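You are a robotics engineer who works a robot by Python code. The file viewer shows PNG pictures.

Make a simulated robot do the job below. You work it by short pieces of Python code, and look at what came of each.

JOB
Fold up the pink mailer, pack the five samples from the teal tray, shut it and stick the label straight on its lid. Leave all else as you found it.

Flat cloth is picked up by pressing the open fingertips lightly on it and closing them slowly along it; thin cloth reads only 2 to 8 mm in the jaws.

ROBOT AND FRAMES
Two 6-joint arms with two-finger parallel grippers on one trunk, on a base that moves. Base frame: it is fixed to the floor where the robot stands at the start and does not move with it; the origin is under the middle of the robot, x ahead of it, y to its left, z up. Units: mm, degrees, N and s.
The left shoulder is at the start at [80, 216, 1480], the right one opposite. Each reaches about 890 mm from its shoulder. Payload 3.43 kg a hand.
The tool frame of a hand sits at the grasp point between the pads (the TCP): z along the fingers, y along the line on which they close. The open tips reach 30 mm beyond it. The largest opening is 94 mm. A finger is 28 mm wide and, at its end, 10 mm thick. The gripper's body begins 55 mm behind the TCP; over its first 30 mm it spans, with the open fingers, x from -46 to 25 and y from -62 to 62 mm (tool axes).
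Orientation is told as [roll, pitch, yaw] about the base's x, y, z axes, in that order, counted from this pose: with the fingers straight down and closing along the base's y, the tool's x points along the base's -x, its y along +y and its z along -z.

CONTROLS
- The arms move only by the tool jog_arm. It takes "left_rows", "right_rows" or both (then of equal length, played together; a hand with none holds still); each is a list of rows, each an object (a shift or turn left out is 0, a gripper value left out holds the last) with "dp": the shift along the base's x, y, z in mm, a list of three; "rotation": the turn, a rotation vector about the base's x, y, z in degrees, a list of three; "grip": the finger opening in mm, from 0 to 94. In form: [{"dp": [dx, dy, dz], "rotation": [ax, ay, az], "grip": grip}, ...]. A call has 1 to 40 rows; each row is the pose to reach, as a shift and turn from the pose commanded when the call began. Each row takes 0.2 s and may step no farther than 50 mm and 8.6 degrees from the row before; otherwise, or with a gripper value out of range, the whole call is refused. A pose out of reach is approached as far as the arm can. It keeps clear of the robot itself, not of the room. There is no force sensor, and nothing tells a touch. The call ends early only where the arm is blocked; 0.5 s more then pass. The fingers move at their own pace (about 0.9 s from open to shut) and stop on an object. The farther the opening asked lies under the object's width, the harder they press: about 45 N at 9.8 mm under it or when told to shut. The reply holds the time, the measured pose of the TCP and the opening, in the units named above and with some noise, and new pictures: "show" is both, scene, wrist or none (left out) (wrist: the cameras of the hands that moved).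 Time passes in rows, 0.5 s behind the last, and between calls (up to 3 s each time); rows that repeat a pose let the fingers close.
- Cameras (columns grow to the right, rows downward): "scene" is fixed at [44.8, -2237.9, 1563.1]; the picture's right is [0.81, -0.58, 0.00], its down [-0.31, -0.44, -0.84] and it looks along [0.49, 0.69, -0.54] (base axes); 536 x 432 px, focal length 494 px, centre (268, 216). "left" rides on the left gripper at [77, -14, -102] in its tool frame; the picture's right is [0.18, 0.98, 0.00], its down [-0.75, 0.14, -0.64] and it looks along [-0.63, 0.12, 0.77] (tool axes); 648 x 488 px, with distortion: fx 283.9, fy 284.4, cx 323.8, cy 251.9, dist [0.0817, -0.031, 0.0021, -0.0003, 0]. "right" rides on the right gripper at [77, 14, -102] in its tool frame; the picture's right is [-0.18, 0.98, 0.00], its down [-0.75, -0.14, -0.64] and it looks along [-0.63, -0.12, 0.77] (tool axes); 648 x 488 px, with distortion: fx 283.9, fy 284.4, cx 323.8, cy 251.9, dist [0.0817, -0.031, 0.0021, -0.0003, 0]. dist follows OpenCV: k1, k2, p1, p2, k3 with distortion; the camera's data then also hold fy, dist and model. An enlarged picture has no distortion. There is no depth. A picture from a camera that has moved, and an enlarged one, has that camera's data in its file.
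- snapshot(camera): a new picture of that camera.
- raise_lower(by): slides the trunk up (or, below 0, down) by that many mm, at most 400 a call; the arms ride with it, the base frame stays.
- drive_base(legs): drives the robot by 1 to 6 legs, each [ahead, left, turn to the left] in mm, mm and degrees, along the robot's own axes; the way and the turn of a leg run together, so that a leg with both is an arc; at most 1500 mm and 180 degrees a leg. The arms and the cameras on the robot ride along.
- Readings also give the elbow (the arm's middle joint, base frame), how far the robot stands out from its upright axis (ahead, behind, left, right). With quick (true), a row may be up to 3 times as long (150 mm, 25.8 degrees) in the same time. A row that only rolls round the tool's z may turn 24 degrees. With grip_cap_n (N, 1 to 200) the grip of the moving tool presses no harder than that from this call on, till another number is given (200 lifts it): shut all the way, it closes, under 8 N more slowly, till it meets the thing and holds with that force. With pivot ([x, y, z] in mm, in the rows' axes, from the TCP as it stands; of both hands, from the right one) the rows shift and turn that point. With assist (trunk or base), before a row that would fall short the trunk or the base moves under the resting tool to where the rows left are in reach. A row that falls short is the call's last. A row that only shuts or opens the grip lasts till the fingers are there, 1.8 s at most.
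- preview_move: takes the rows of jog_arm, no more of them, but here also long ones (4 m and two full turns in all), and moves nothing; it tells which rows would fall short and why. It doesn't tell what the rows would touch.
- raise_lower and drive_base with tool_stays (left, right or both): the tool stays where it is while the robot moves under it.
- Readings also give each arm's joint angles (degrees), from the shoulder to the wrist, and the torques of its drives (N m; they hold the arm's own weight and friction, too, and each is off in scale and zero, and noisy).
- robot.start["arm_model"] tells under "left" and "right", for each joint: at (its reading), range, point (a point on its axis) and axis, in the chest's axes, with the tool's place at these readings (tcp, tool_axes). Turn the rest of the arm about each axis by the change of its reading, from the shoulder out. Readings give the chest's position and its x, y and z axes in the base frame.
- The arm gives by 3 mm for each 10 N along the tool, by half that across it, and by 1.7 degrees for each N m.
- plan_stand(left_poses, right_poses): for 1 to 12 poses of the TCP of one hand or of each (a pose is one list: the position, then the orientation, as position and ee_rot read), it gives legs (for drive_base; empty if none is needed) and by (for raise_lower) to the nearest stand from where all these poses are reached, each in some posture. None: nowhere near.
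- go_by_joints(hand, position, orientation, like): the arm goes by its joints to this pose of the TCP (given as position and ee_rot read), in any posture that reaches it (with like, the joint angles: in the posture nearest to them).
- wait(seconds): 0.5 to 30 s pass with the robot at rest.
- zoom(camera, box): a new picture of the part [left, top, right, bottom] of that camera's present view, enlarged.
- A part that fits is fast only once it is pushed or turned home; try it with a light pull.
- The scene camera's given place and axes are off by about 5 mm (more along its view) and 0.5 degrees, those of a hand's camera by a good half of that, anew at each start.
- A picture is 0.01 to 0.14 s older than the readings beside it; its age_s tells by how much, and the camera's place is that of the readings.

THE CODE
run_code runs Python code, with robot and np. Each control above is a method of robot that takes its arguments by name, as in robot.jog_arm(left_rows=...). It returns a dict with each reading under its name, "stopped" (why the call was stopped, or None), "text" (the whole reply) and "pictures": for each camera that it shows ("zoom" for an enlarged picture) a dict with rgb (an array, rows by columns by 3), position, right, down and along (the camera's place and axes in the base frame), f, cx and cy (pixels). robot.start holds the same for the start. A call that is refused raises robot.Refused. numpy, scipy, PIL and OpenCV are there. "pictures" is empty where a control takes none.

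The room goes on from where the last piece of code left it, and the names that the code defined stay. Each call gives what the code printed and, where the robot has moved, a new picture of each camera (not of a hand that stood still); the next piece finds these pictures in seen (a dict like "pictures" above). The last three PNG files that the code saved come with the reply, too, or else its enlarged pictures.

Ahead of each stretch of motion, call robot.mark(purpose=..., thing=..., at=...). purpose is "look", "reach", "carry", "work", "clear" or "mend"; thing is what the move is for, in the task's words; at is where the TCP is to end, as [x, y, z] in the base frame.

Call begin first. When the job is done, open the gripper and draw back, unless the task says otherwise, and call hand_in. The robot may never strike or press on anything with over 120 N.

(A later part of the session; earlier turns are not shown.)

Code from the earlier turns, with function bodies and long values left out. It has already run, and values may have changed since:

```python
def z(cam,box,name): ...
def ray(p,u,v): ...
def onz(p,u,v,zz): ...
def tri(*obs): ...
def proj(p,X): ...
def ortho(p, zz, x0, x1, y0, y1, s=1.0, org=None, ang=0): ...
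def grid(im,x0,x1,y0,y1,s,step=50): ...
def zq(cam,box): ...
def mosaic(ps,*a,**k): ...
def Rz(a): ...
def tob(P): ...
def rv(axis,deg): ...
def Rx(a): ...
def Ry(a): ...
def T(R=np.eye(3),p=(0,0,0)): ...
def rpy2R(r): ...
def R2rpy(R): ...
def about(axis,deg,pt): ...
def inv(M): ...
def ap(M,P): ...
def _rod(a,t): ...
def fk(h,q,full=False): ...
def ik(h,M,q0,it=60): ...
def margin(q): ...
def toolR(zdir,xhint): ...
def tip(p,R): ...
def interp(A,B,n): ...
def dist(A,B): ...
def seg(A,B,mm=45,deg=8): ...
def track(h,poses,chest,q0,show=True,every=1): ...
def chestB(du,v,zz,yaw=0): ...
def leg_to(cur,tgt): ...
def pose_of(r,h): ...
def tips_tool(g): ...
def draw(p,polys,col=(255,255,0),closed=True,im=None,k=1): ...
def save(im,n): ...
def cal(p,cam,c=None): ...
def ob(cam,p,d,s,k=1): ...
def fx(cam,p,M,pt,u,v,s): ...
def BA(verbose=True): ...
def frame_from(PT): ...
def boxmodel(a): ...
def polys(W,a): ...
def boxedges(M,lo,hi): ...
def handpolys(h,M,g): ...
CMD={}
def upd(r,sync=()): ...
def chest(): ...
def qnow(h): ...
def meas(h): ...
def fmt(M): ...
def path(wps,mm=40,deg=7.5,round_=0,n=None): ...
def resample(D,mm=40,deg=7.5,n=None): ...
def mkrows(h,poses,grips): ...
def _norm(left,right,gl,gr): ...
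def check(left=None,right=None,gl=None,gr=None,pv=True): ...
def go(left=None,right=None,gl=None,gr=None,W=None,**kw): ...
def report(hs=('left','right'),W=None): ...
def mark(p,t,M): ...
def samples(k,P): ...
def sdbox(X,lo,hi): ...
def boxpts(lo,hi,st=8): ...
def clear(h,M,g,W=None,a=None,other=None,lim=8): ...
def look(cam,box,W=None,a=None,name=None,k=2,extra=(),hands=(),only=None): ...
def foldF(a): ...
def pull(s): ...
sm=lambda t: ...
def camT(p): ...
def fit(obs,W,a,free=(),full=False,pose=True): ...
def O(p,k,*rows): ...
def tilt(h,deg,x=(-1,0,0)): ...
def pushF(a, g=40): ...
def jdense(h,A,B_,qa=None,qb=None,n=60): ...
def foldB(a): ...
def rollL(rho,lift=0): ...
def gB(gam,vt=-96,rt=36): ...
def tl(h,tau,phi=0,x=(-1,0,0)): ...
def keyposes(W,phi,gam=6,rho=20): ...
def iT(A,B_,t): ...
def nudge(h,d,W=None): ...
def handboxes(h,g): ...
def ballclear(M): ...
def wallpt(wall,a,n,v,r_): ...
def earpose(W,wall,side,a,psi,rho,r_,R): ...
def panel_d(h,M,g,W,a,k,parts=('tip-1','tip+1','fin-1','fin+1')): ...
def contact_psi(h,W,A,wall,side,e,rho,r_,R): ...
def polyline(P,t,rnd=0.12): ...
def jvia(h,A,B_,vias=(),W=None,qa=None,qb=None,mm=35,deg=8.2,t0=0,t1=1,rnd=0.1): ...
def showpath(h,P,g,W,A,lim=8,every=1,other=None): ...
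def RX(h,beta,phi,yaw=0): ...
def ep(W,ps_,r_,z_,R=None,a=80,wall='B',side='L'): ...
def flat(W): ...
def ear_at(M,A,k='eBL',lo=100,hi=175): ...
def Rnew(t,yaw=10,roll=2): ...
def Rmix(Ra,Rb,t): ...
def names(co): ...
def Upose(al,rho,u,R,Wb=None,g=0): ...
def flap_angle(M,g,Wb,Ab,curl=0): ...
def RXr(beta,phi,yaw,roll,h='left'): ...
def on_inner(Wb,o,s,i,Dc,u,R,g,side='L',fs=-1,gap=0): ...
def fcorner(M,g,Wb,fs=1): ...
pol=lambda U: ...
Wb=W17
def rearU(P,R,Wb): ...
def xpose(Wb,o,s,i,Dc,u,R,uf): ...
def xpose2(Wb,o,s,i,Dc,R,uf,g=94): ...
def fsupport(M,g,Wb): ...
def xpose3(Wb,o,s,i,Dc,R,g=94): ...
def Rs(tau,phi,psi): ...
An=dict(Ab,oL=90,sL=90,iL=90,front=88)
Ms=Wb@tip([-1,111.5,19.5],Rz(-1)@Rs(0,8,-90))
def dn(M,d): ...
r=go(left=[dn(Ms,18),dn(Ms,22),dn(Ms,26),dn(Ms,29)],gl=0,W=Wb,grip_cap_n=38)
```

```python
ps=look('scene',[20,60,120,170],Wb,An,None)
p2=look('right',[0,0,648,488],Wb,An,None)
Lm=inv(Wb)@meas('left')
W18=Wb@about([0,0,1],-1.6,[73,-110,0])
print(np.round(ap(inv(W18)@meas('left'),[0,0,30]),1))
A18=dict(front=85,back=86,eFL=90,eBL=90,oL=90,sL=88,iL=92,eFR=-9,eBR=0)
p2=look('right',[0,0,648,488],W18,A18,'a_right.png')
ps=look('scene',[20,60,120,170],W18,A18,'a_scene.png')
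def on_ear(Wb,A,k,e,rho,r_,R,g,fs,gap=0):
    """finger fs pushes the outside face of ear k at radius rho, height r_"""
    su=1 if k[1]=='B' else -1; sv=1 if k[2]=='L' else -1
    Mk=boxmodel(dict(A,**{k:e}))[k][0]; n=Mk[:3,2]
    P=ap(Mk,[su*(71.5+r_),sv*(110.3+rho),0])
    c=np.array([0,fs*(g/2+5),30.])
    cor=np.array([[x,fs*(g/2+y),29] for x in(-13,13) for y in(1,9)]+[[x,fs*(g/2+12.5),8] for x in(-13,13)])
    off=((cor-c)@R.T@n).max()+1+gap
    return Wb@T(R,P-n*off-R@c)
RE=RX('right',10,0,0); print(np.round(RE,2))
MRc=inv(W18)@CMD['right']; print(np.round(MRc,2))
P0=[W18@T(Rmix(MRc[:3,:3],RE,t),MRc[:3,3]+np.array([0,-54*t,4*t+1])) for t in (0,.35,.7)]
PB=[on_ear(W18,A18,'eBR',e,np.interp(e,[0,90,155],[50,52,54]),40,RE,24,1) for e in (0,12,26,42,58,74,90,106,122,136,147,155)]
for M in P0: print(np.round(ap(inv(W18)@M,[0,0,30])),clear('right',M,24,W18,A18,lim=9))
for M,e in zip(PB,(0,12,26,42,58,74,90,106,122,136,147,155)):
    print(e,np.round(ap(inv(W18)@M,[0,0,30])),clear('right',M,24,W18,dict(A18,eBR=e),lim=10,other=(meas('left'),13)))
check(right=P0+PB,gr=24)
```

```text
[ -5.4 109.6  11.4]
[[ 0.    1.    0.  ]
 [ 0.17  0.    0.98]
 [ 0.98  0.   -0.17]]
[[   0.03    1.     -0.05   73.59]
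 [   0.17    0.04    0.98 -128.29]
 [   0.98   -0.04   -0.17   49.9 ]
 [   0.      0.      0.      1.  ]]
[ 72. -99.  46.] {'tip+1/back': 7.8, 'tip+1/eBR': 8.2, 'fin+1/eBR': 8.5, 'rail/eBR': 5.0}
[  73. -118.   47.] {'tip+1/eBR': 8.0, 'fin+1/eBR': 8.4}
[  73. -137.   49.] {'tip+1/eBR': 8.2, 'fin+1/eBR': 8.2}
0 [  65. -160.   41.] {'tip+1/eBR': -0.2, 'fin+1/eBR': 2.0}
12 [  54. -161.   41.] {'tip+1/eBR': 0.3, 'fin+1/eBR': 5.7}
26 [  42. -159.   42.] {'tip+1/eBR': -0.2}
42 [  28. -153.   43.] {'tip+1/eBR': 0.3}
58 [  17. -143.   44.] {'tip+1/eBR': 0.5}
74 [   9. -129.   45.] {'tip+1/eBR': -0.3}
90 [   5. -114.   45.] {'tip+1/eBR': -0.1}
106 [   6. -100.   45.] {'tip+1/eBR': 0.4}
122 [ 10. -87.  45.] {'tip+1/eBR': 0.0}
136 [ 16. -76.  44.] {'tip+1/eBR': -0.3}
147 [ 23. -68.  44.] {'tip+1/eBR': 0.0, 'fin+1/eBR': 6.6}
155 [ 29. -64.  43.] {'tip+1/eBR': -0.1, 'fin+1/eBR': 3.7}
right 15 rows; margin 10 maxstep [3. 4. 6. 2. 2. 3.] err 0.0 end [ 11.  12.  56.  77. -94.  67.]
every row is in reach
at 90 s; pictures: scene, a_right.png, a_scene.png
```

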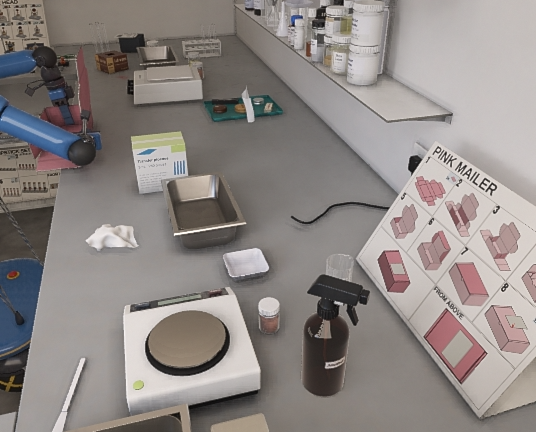

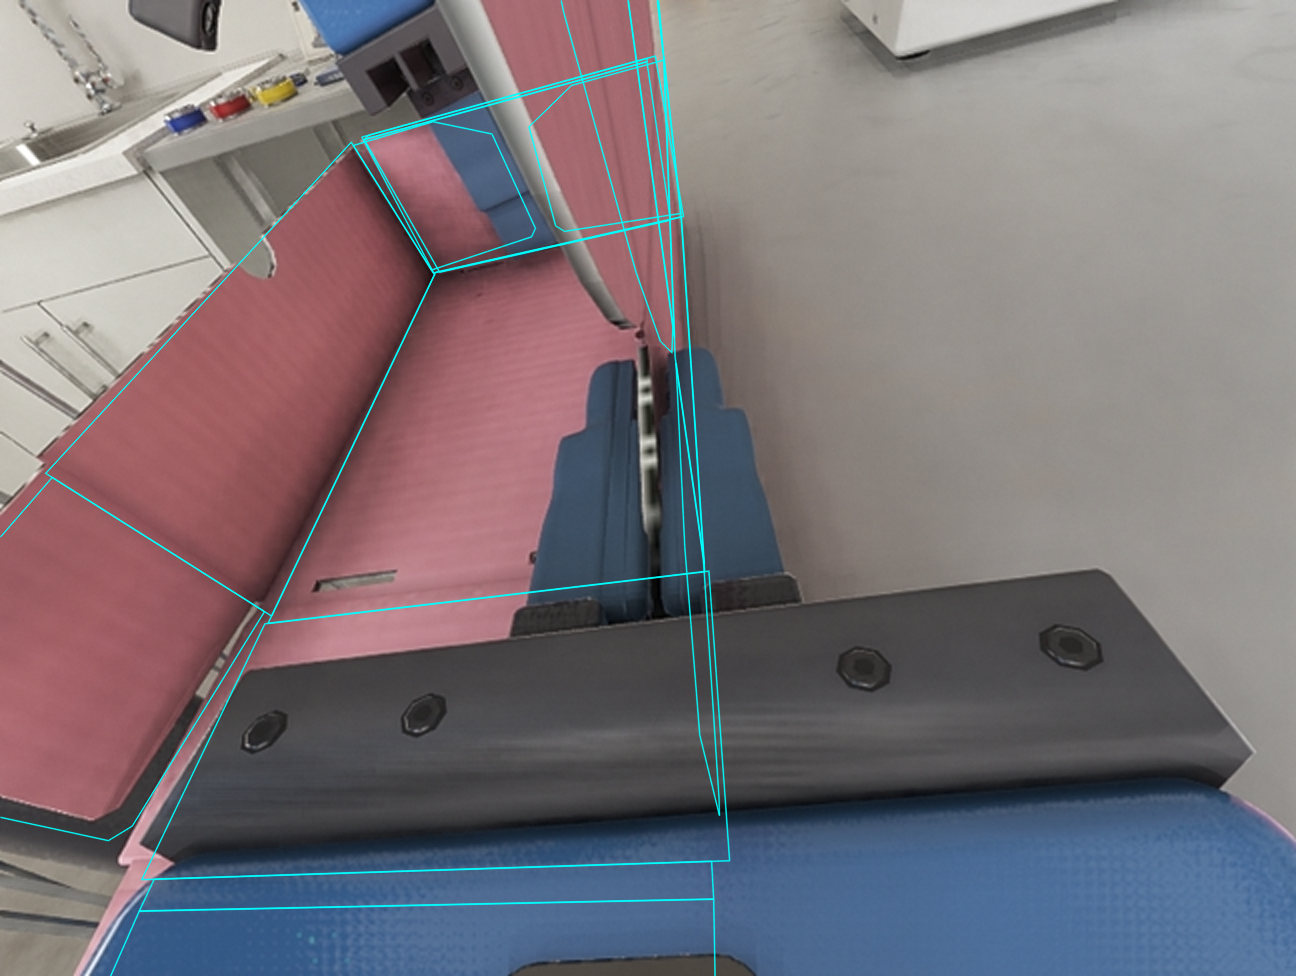

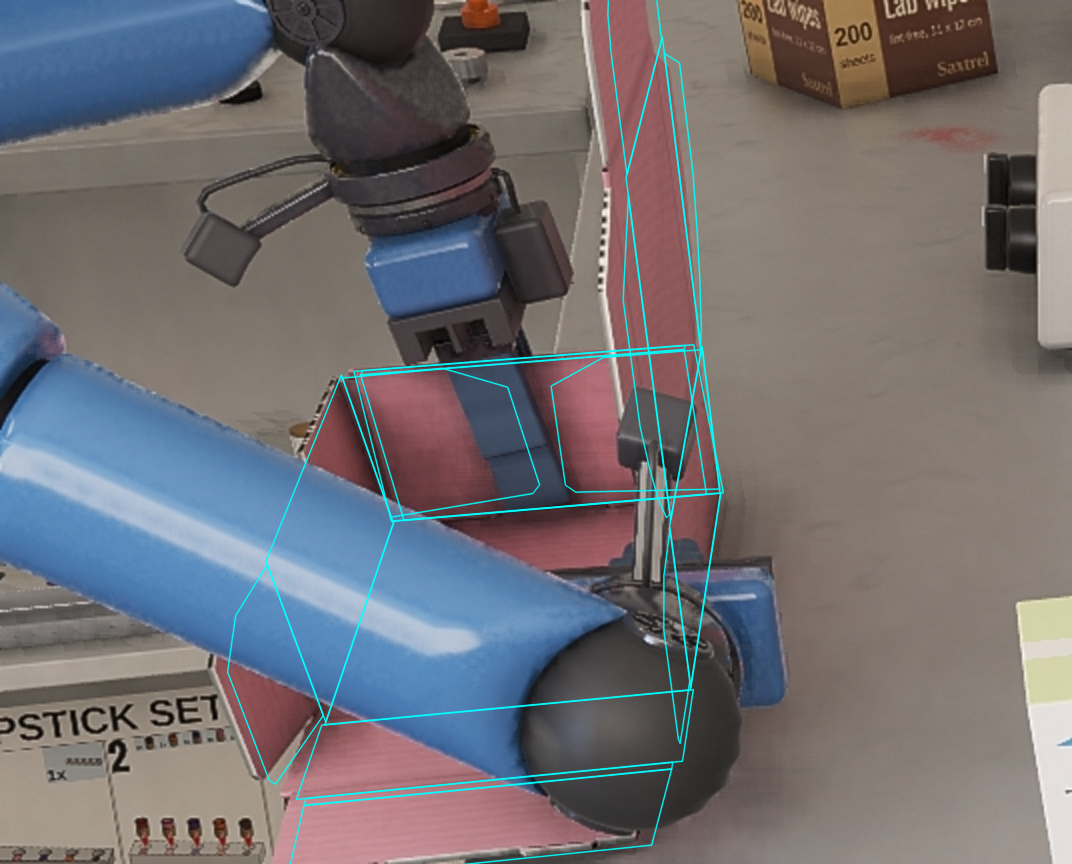

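```python
ML0=dn(Ms,11)
ML1=W18@about([1,0,0],3,[0,110,0])@inv(W18)@ML0
PL=[dn(Ms,20),ML0,iT(ML0,ML1,.5),ML1]
PRr=[CMD['right']]*2+[P0[0]]*2+P0[1:]+PB[:6]
gr=[None,None]+[24]*(len(PRr)-2)
mark('work','right back ear of the pink mailer',PRr[-1])
r=go(left=PL,right=PRr,gr=gr,W=W18)
An=dict(A18,eBR=74)
p2=look('right',[0,0,648,488],W18,An,'a_right.png')
ps=look('scene',[20,60,120,170],W18,An,'a_scene.png')
p1=look('left',[260,30,460,180],None,An,'a_left.png')
```

```text
left tip [ -6.  107.4  11.2] z [ 0.15  0.02 -0.99] | meas-cmd [ 0.9 -0.5  2.8] [-1.9 -0.4 -0.2] gap 13.0 q [-17.9, -1.6, 0.0, 102.7, -3.3, -93.4, 15.5] tau [2.43, 5.03, -0.07, 5.09, -0.46, 0.04, -0.32]
right tip [  10.2 -128.4   47.1] z [ 0.    0.99 -0.16] | meas-cmd [1.  0.8 2.1] [ 0.7  0.3 -0.1] gap 24.3 q [21.4, 10.1, 0.0, 59.3, 74.2, -104.0, 66.2] tau [0.86, 9.62, -0.81, 5.75, 1.25, -0.47, -0.01]
t 92.7 chest [-16.3, -419.2, 1479.8]
at 93 s; pictures: scene, right, a_right.png, a_scene.png, a_left.png
```

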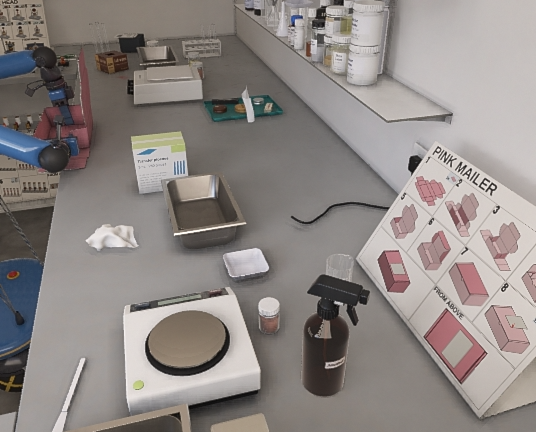

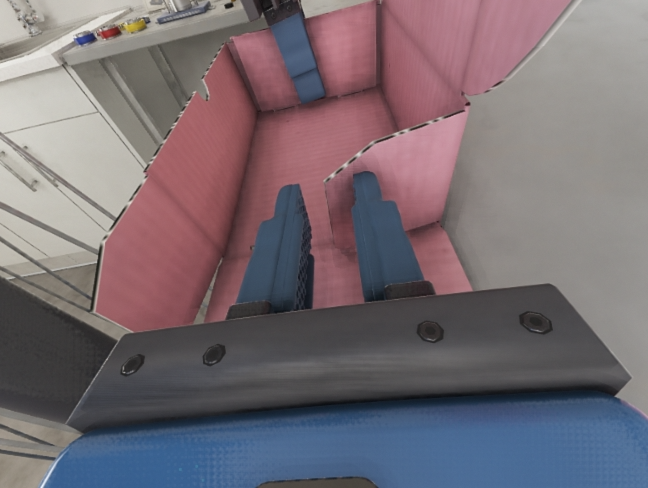

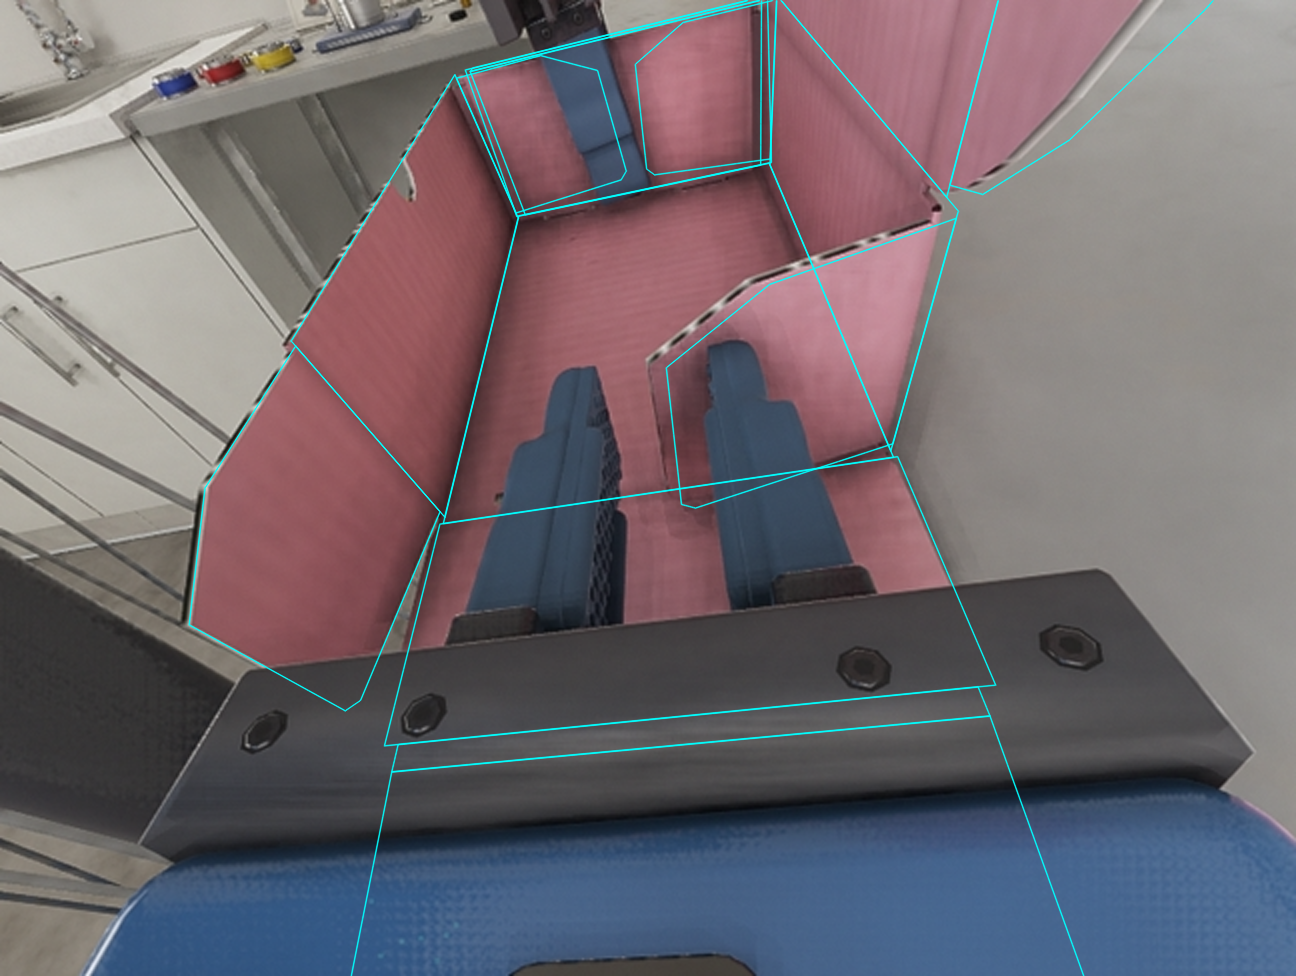

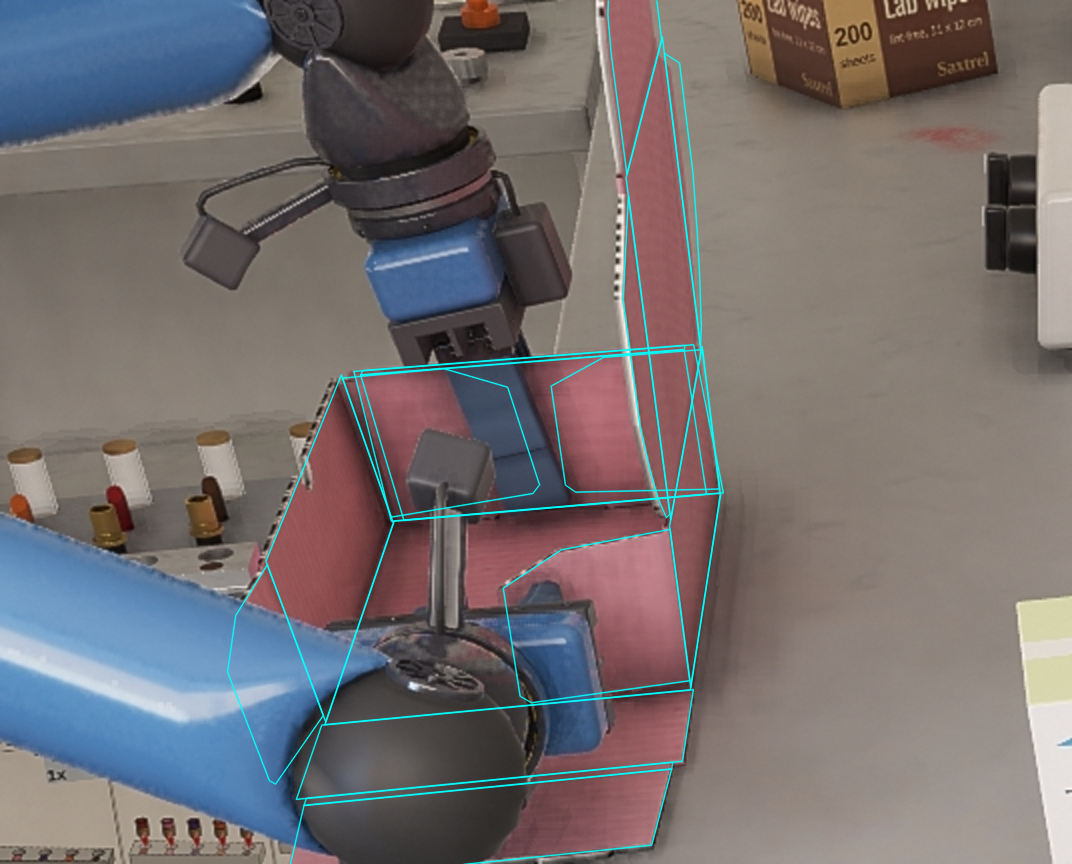

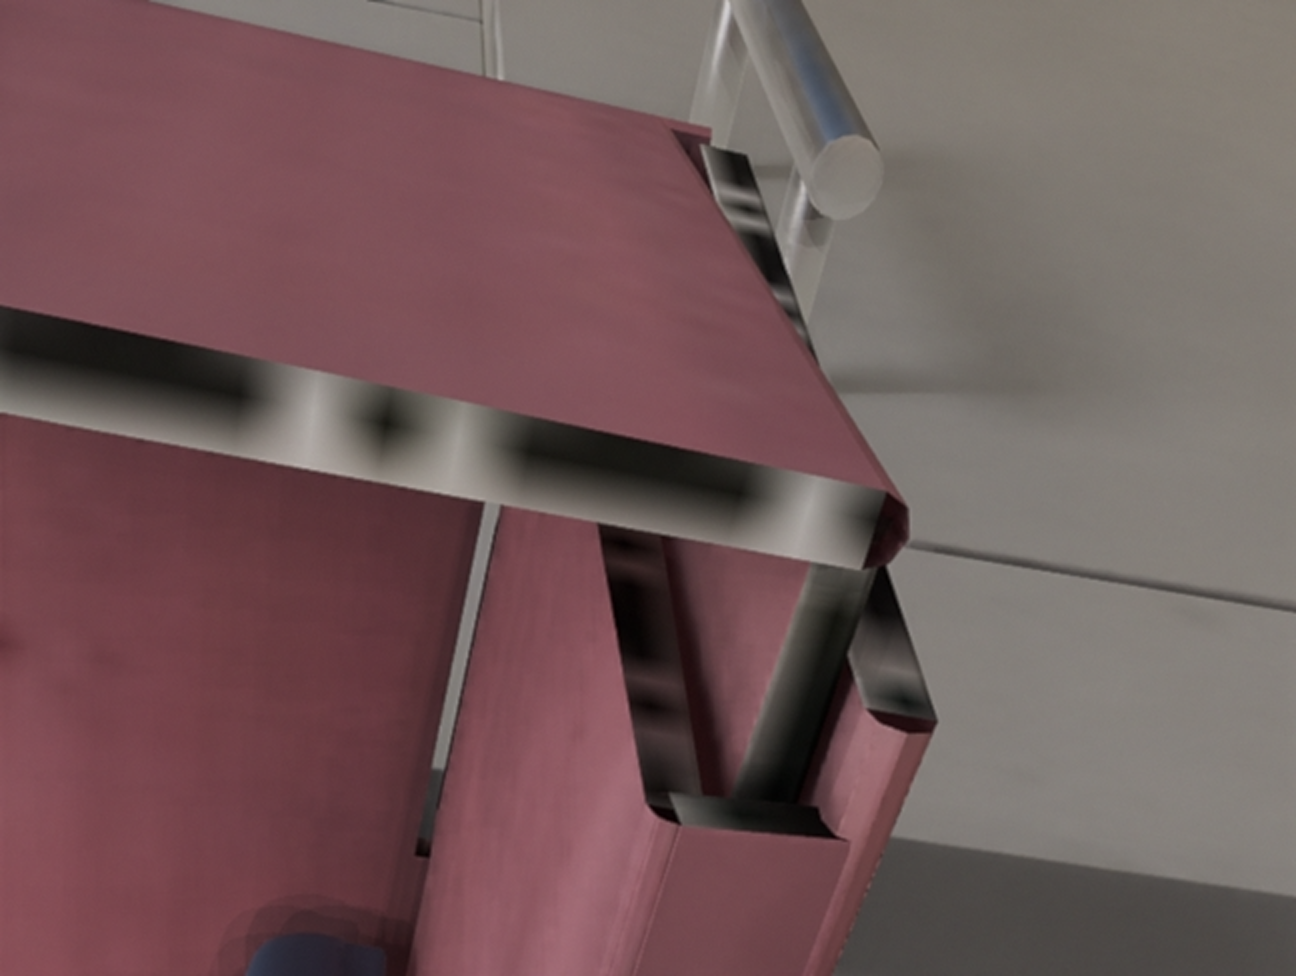

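```python
mark('work','right back ear of the pink mailer',PB[-1])
r=go(right=PB[6:],W=W18)
An=dict(A18,eBR=155)
p2=look('right',[0,0,648,488],W18,An,'a_right.png')
ps=look('scene',[20,60,120,170],W18,An,'a_scene.png')
pz=look('right',[200,20,400,170],None,An,'a_z.png')
```

```text
right tip [ 30.5 -62.6  45. ] z [-0.    0.99 -0.16] | meas-cmd [1.1 1.1 1.4] [ 0.7  0.3 -0. ] gap 24.2 q [11.1, 11.3, 0.0, 57.3, 78.2, -94.7, 67.8] tau [0.6, 9.62, -0.76, 6.78, 1.39, -0.1, 0.08]
t 94.3 chest [-16.2, -419.5, 1479.8]
at 94 s; pictures: scene, right, a_right.png, a_scene.png, a_z.png
```

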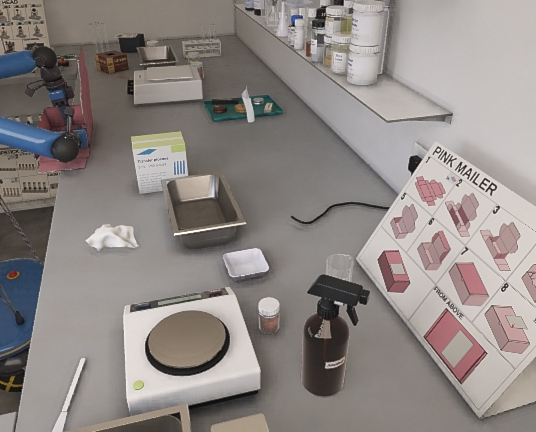

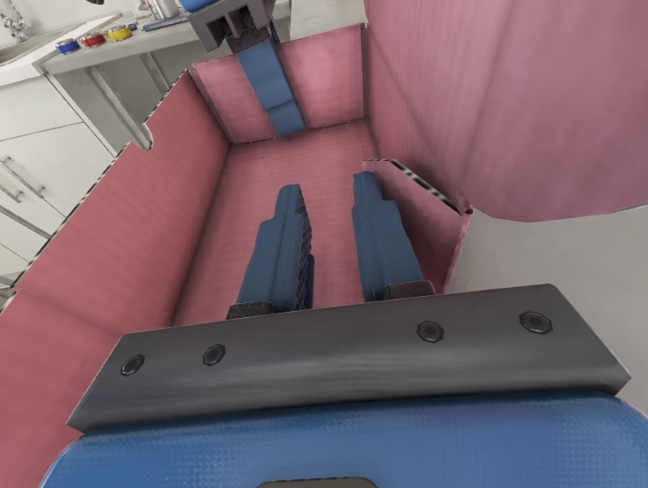

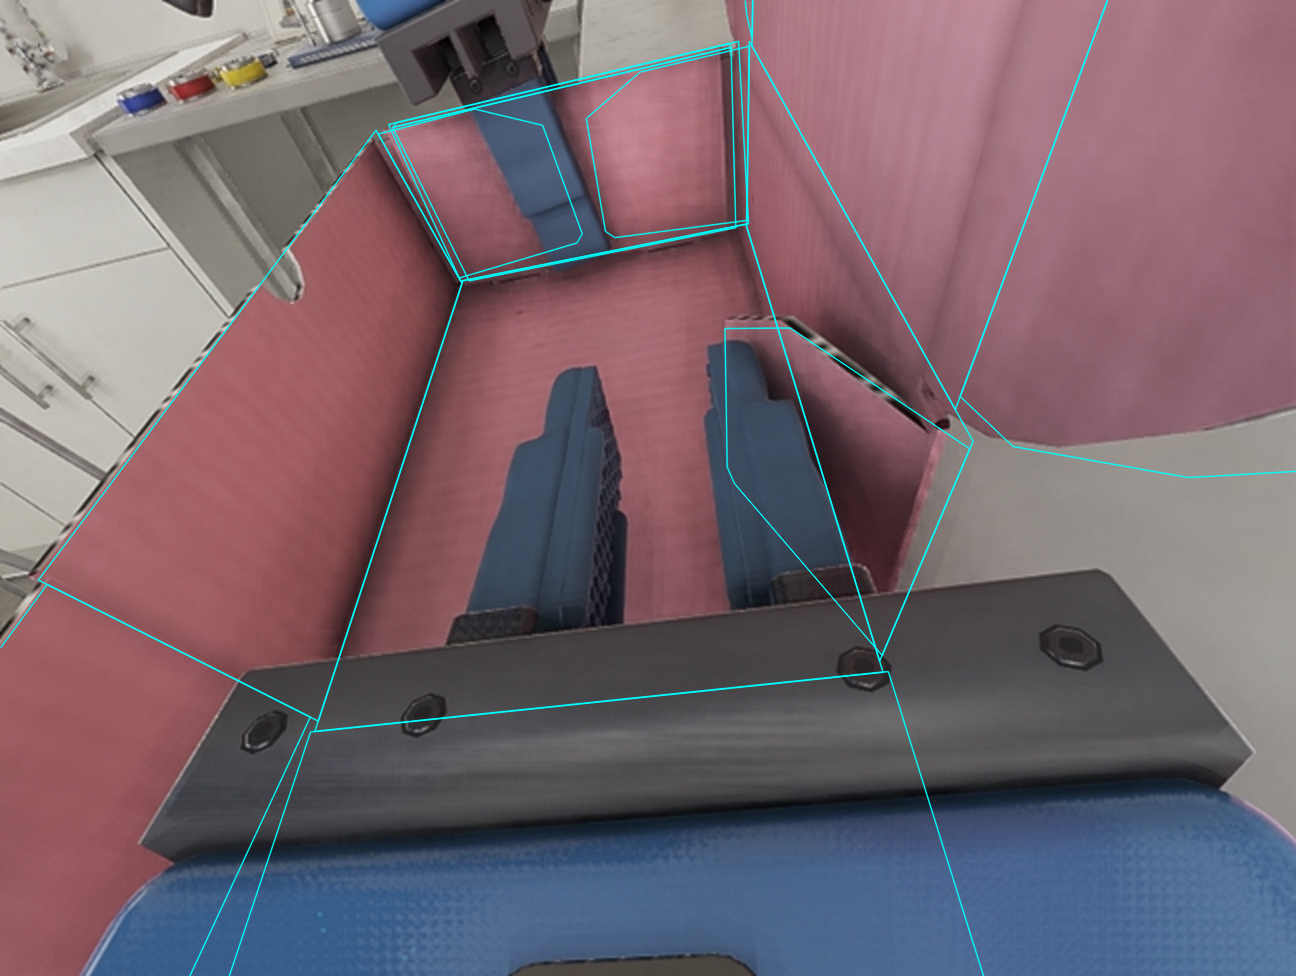

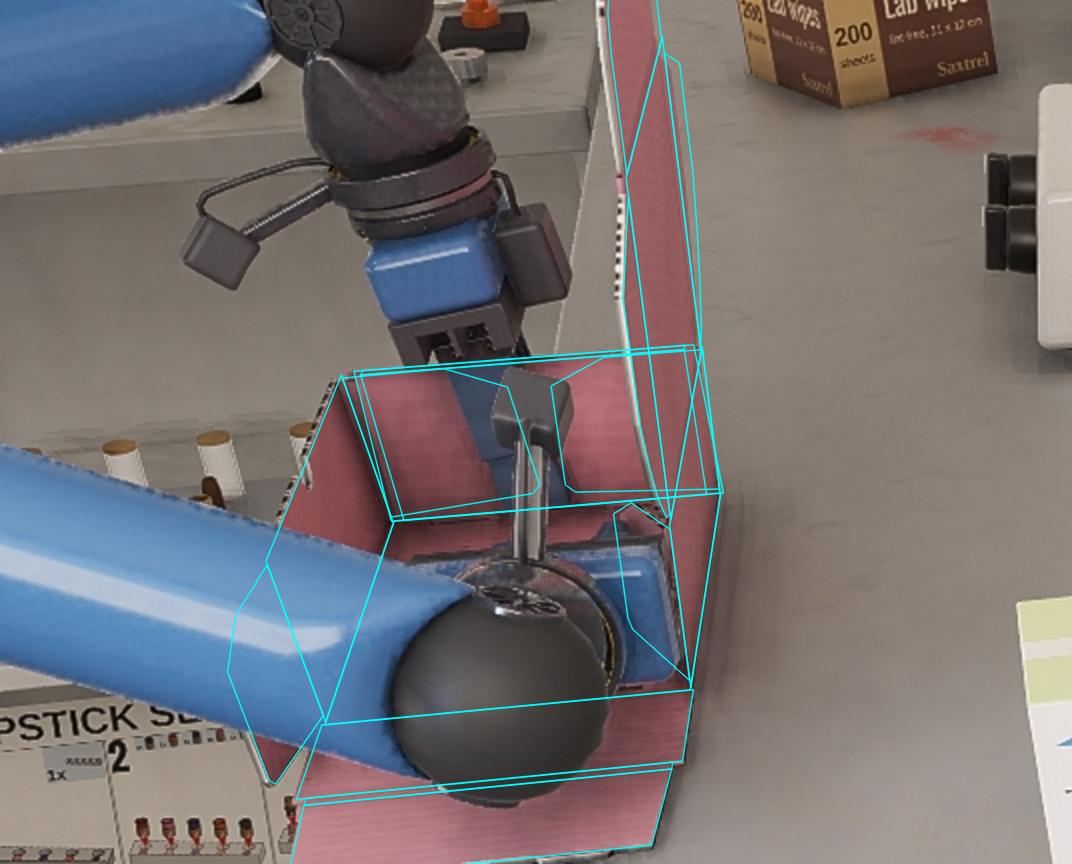

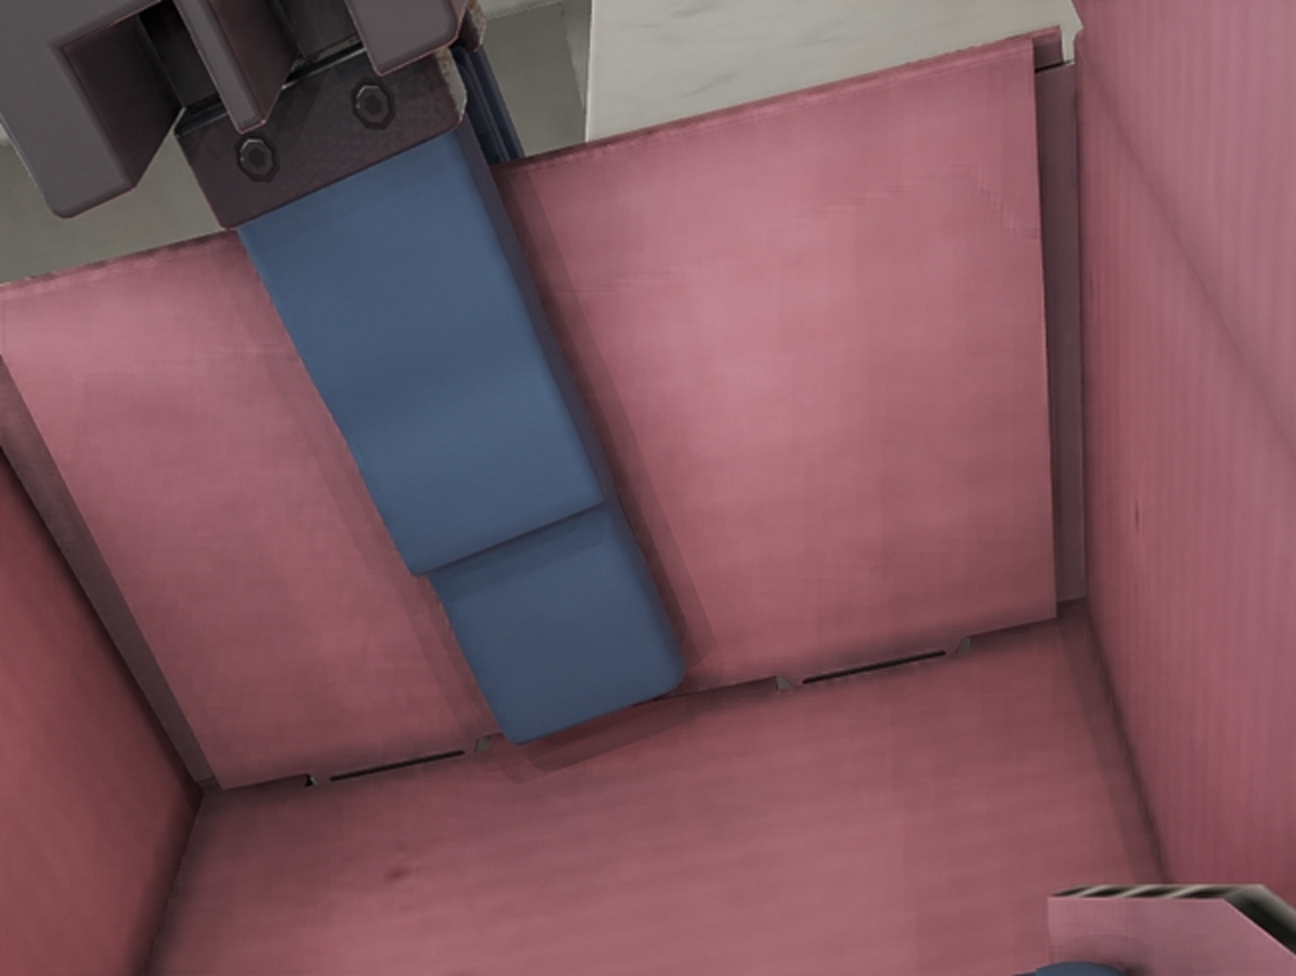

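```python
def on_ear0(Wb,A,k,e,rho,r_,R,gap=0):
    su=1 if k[1]=='B' else -1; sv=1 if k[2]=='L' else -1
    Mk=boxmodel(dict(A,**{k:e}))[k][0]; n=Mk[:3,2]
    P=ap(Mk,[su*(71.5+r_),sv*(110.3+rho),0]); c=np.array([0,0,30.])
    cor=np.array([[x,y,29] for x in(-13,13) for y in(-9,9)]+[[x,y,8] for x in(-13,13) for y in(-12.5,12.5)])
    off=((cor-c)@R.T@n).max()+1+gap
    return Wb@T(R,P-n*off-R@c)
A18.update(back=87,eBR=87)
es=(-9,4,18,32,47,62,78,94,110,125,137,147,154)
RF=lambda e:RX('right',10,0,np.interp(e,[0,110,154],[20,18,8]))
PFr=[on_ear0(W18,A18,'eFR',e,np.interp(e,[0,90,154],[52,50,53]),40,RF(e),gap=4 if e<0 else 0) for e in es]
wps=[CMD['right'],W18@tip([8,-92,44],RX('right',10,0,3)),W18@tip([-18,-140,43],RX('right',10,0,8)),W18@tip([-66,-196,42],RX('right',10,0,16)),W18@tip([-108,-194,41],RF(0)),PFr[0]]
P0=path(wps,mm=28,deg=7,round_=14)
g0=[0]*len(P0)
for i,M in enumerate(P0): print(np.round(ap(inv(W18)@M,[0,0,30])),clear('right',M,24 if i<2 else 0,W18,A18,lim=9))
for M,e in zip(PFr,es):
    print(e,np.round(ap(inv(W18)@M,[0,0,30])),clear('right',M,0,W18,dict(A18,eFR=e),lim=10,other=(meas('left'),13)))
check(right=P0+PFr[1:],gr=0)
```

```text
[ 14. -84.  44.] {'tip-1/eBR': 6.7, 'fin-1/eBR': 4.6, 'tip+1/eBR': 2.3, 'fin+1/eBR': -7.6}
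[   0. -107.   44.] {'tip+1/eBR': -6.0}
[ -12. -129.   43.] {}
[ -27. -151.   43.] {}
[ -44. -170.   42.] {}
[ -61. -190.   42.] {}
[ -85. -195.   42.] {}
[-105. -185.   41.] {}
[ -99. -159.   39.] {'tip+1/eFR': 4.0, 'fin+1/eFR': 6.8}
-9 [ -99. -159.   39.] {'tip+1/eFR': 4.0, 'fin+1/eFR': 6.8}
4 [ -83. -163.   40.] {'tip-1/eFR': 8.9, 'tip+1/eFR': 0.9, 'fin+1/eFR': 9.3}
18 [ -70. -163.   42.] {'tip-1/eFR': 7.5, 'tip+1/eFR': 0.1}
32 [ -56. -159.   43.] {'tip-1/eFR': 5.8, 'tip+1/eFR': 0.8}
47 [ -43. -151.   44.] {'tip-1/eFR': 3.7, 'tip+1/eFR': 1.0}
62 [ -33. -139.   45.] {'tip-1/eFR': 1.4, 'tip+1/eFR': 0.5}
78 [ -27. -126.   45.] {'tip-1/eFR': -0.3, 'tip+1/eFR': 1.0}
94 [ -25. -114.   46.] {'tip-1/eFR': 0.3, 'tip+1/eFR': 3.5}
110 [ -24. -101.   46.] {'tip-1/eFR': -0.1, 'tip+1/eFR': 5.9}
125 [-27. -88.  45.] {'tip-1/eFR': -0.1, 'fin-1/eFR': 9.3, 'tip+1/eFR': 7.4}
137 [-32. -79.  45.] {'tip-1/eFR': 0.0, 'fin-1/eFR': 6.1, 'tip+1/eFR': 8.3}
147 [-38. -72.  44.] {'tip-1/eFR': -0.3, 'fin-1/eFR': 3.1, 'tip+1/eFR': 8.8}
154 [-42. -67.  44.] {'fin-1/front': 9.0, 'tip-1/eFR': -0.0, 'fin-1/eFR': 1.2, 'tip+1/eFR': 9.3}
right 21 rows; margin 6 maxstep [6. 4. 6. 2. 5. 1.] err 0.0 end [ 15.  -6.  79.  79. -91.  72.]
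right hand would fall short: row 9 (row 9: the arm would meet the robot's body; short by 25.0 mm and 0.0 degrees; another posture of the arm reaches the last pose; with assist the robot looks for a place from which the rows are in reach)
at 94 s; pictures: scene
```

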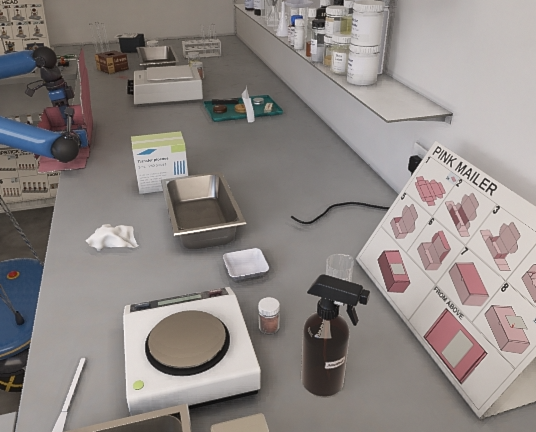

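```python
def pv(h,P,g=None):
    t=robot.preview_move(**{h+'_rows':mkrows(h,P,[g]*len(P))})['text']
    return t[:170]
for du in (0,15,30):
  for be,yw in ((10,20),(10,12),(25,15),(25,25)):
    Wt=W18@T(p=[du,0,0]); R_=RX('right',be,0,yw)
    P=[Wt@tip([-60,-190,42],R_),Wt@tip([-104,-188,41],R_),Wt@tip([-99,-159,39],R_),Wt@tip([-70,-163,42],R_)]
    q=qnow('right'); Q=[]
    for M in P: q,e=ik('right',inv(chest())@M,q); Q.append(q)
    print(du,be,yw,np.round(Q[1]),np.round(Q[2]),pv('right',P))
```

```text
0 10 20 [  47.  -13.   84.   72. -110.   66.] [  41.  -15.   86.   74. -104.   67.] right hand would fall short: row 3 (row 3: the arm would meet the robot's body; short by 26.0 mm and 0.0 degrees; another posture of the arm reaches the last pose; with a
0 10 12 [  44.   -9.   80.   70. -114.   65.] [  38.  -11.   82.   72. -109.   66.] every row is in reach
0 25 15 [  41.  -15.   97.   60. -108.   72.] [  35.  -17.   98.   62. -102.   74.] right hand would fall short: row 2, 3 (row 2: the arm would meet the robot's body; short by 4.0 mm and 0.0 degrees; another posture of the arm reaches the last pose; with
0 25 25 [  45.  -20.  101.   62. -101.   74.] [ 38. -22. 102.  64. -95.  76.] right hand would fall short: row 2, 3, 4 (row 2: the arm would meet the robot's body; short by 43.0 mm and 0.0 degrees; the last pose is in reach with the trunk moved by 
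15 10 20 [  45.  -12.   83.   73. -107.   67.] [  39.  -14.   84.   75. -102.   68.] every row is in reach
15 10 12 [  42.   -7.   79.   71. -112.   65.] [  36.   -9.   80.   73. -107.   67.] every row is in reach
15 25 15 [  39.  -13.   95.   61. -106.   73.] [  33.  -15.   96.   62. -101.   75.] every row is in reach
15 25 25 [ 42. -19. 100.  63. -99.  76.] [ 35. -20. 101.  64. -93.  78.] right hand would fall short: row 2, 3 (row 2: the arm would meet the robot's body; short by 28.0 mm and 0.0 degrees; another posture of the arm reaches the last pose; wit
30 10 20 [  43.  -10.   81.   74. -105.   67.] [  37.  -12.   83.   76. -100.   68.] every row is in reach
30 10 12 [  40.   -5.   77.   71. -110.   66.] [  35.   -7.   78.   73. -106.   67.] every row is in reach
30 25 15 [  37.  -11.   94.   62. -105.   74.] [ 32. -13.  95.  63. -99.  76.] every row is in reach
30 25 25 [ 40. -17.  98.  63. -97.  77.] [ 33. -18.  99.  64. -91.  79.] right hand would fall short: row 2, 3 (row 2: the arm would meet the robot's body; short by 14.0 mm and 0.0 degrees; another posture of the arm reaches the last pose; wit
at 94 s; pictures: scene
```

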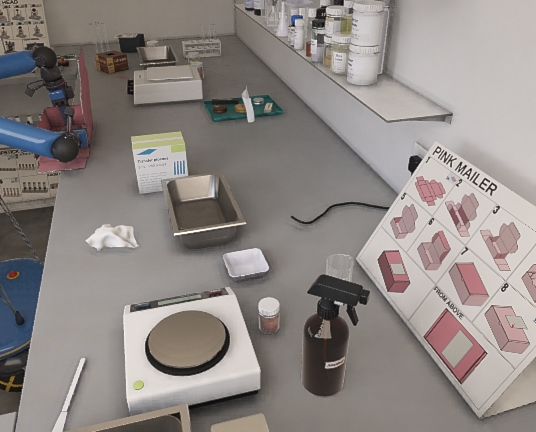

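```python
RF=lambda e:RX('right',10,0,np.interp(e,[0,110,154],[15,15,8]))
PFr=[on_ear0(W18,A18,'eFR',e,np.interp(e,[0,90,154],[53,50,53]),40,RF(e),gap=4 if e<0 else 0) for e in es]
wps=[CMD['right'],W18@tip([8,-92,44],RX('right',10,0,3)),W18@tip([-18,-140,43],RX('right',10,0,8)),W18@tip([-64,-192,42],RX('right',10,0,16)),W18@tip([-104,-189,41],RX('right',10,0,17)),PFr[0]]
P0=path(wps,mm=28,deg=7,round_=12)
D=path(wps,mm=6,deg=2,round_=12)
print(min(panel_d('right',M,0,W18,A18,'eFR') for M in D))
P=P0+PFr[1:7]
t_=pv('right',P0+PFr[1:]); print(t_)
if 'every' in t_:
    mark('work','right front ear of the pink mailer',P[-1])
    r=go(right=P,gr=0,W=W18)
    An=dict(A18,eFR=78)
    p2=look('right',[0,0,648,488],W18,An,'a_right.png')
    ps=look('scene',[20,60,120,170],W18,An,'a_scene.png')
    p1=look('left',[260,30,460,180],None,An,'a_left.png')
```

```text
4.793927554502556
every row is in reach
right tip [ -28.1 -123.1   47.9] z [ 0.26  0.95 -0.16] | meas-cmd [-1.4  1.8  2. ] [ 0.9 -0.2 -0.2] gap 0.3 q [25.3, -6.1, 0.0, 78.4, 78.9, -94.3, 71.3] tau [0.41, 4.15, -0.94, 7.1, 1.65, -0.21, 0.07]
t 97.8 chest [-16.2, -419.7, 1479.8]
at 98 s; pictures: scene, right, a_right.png, a_scene.png, a_left.png
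```

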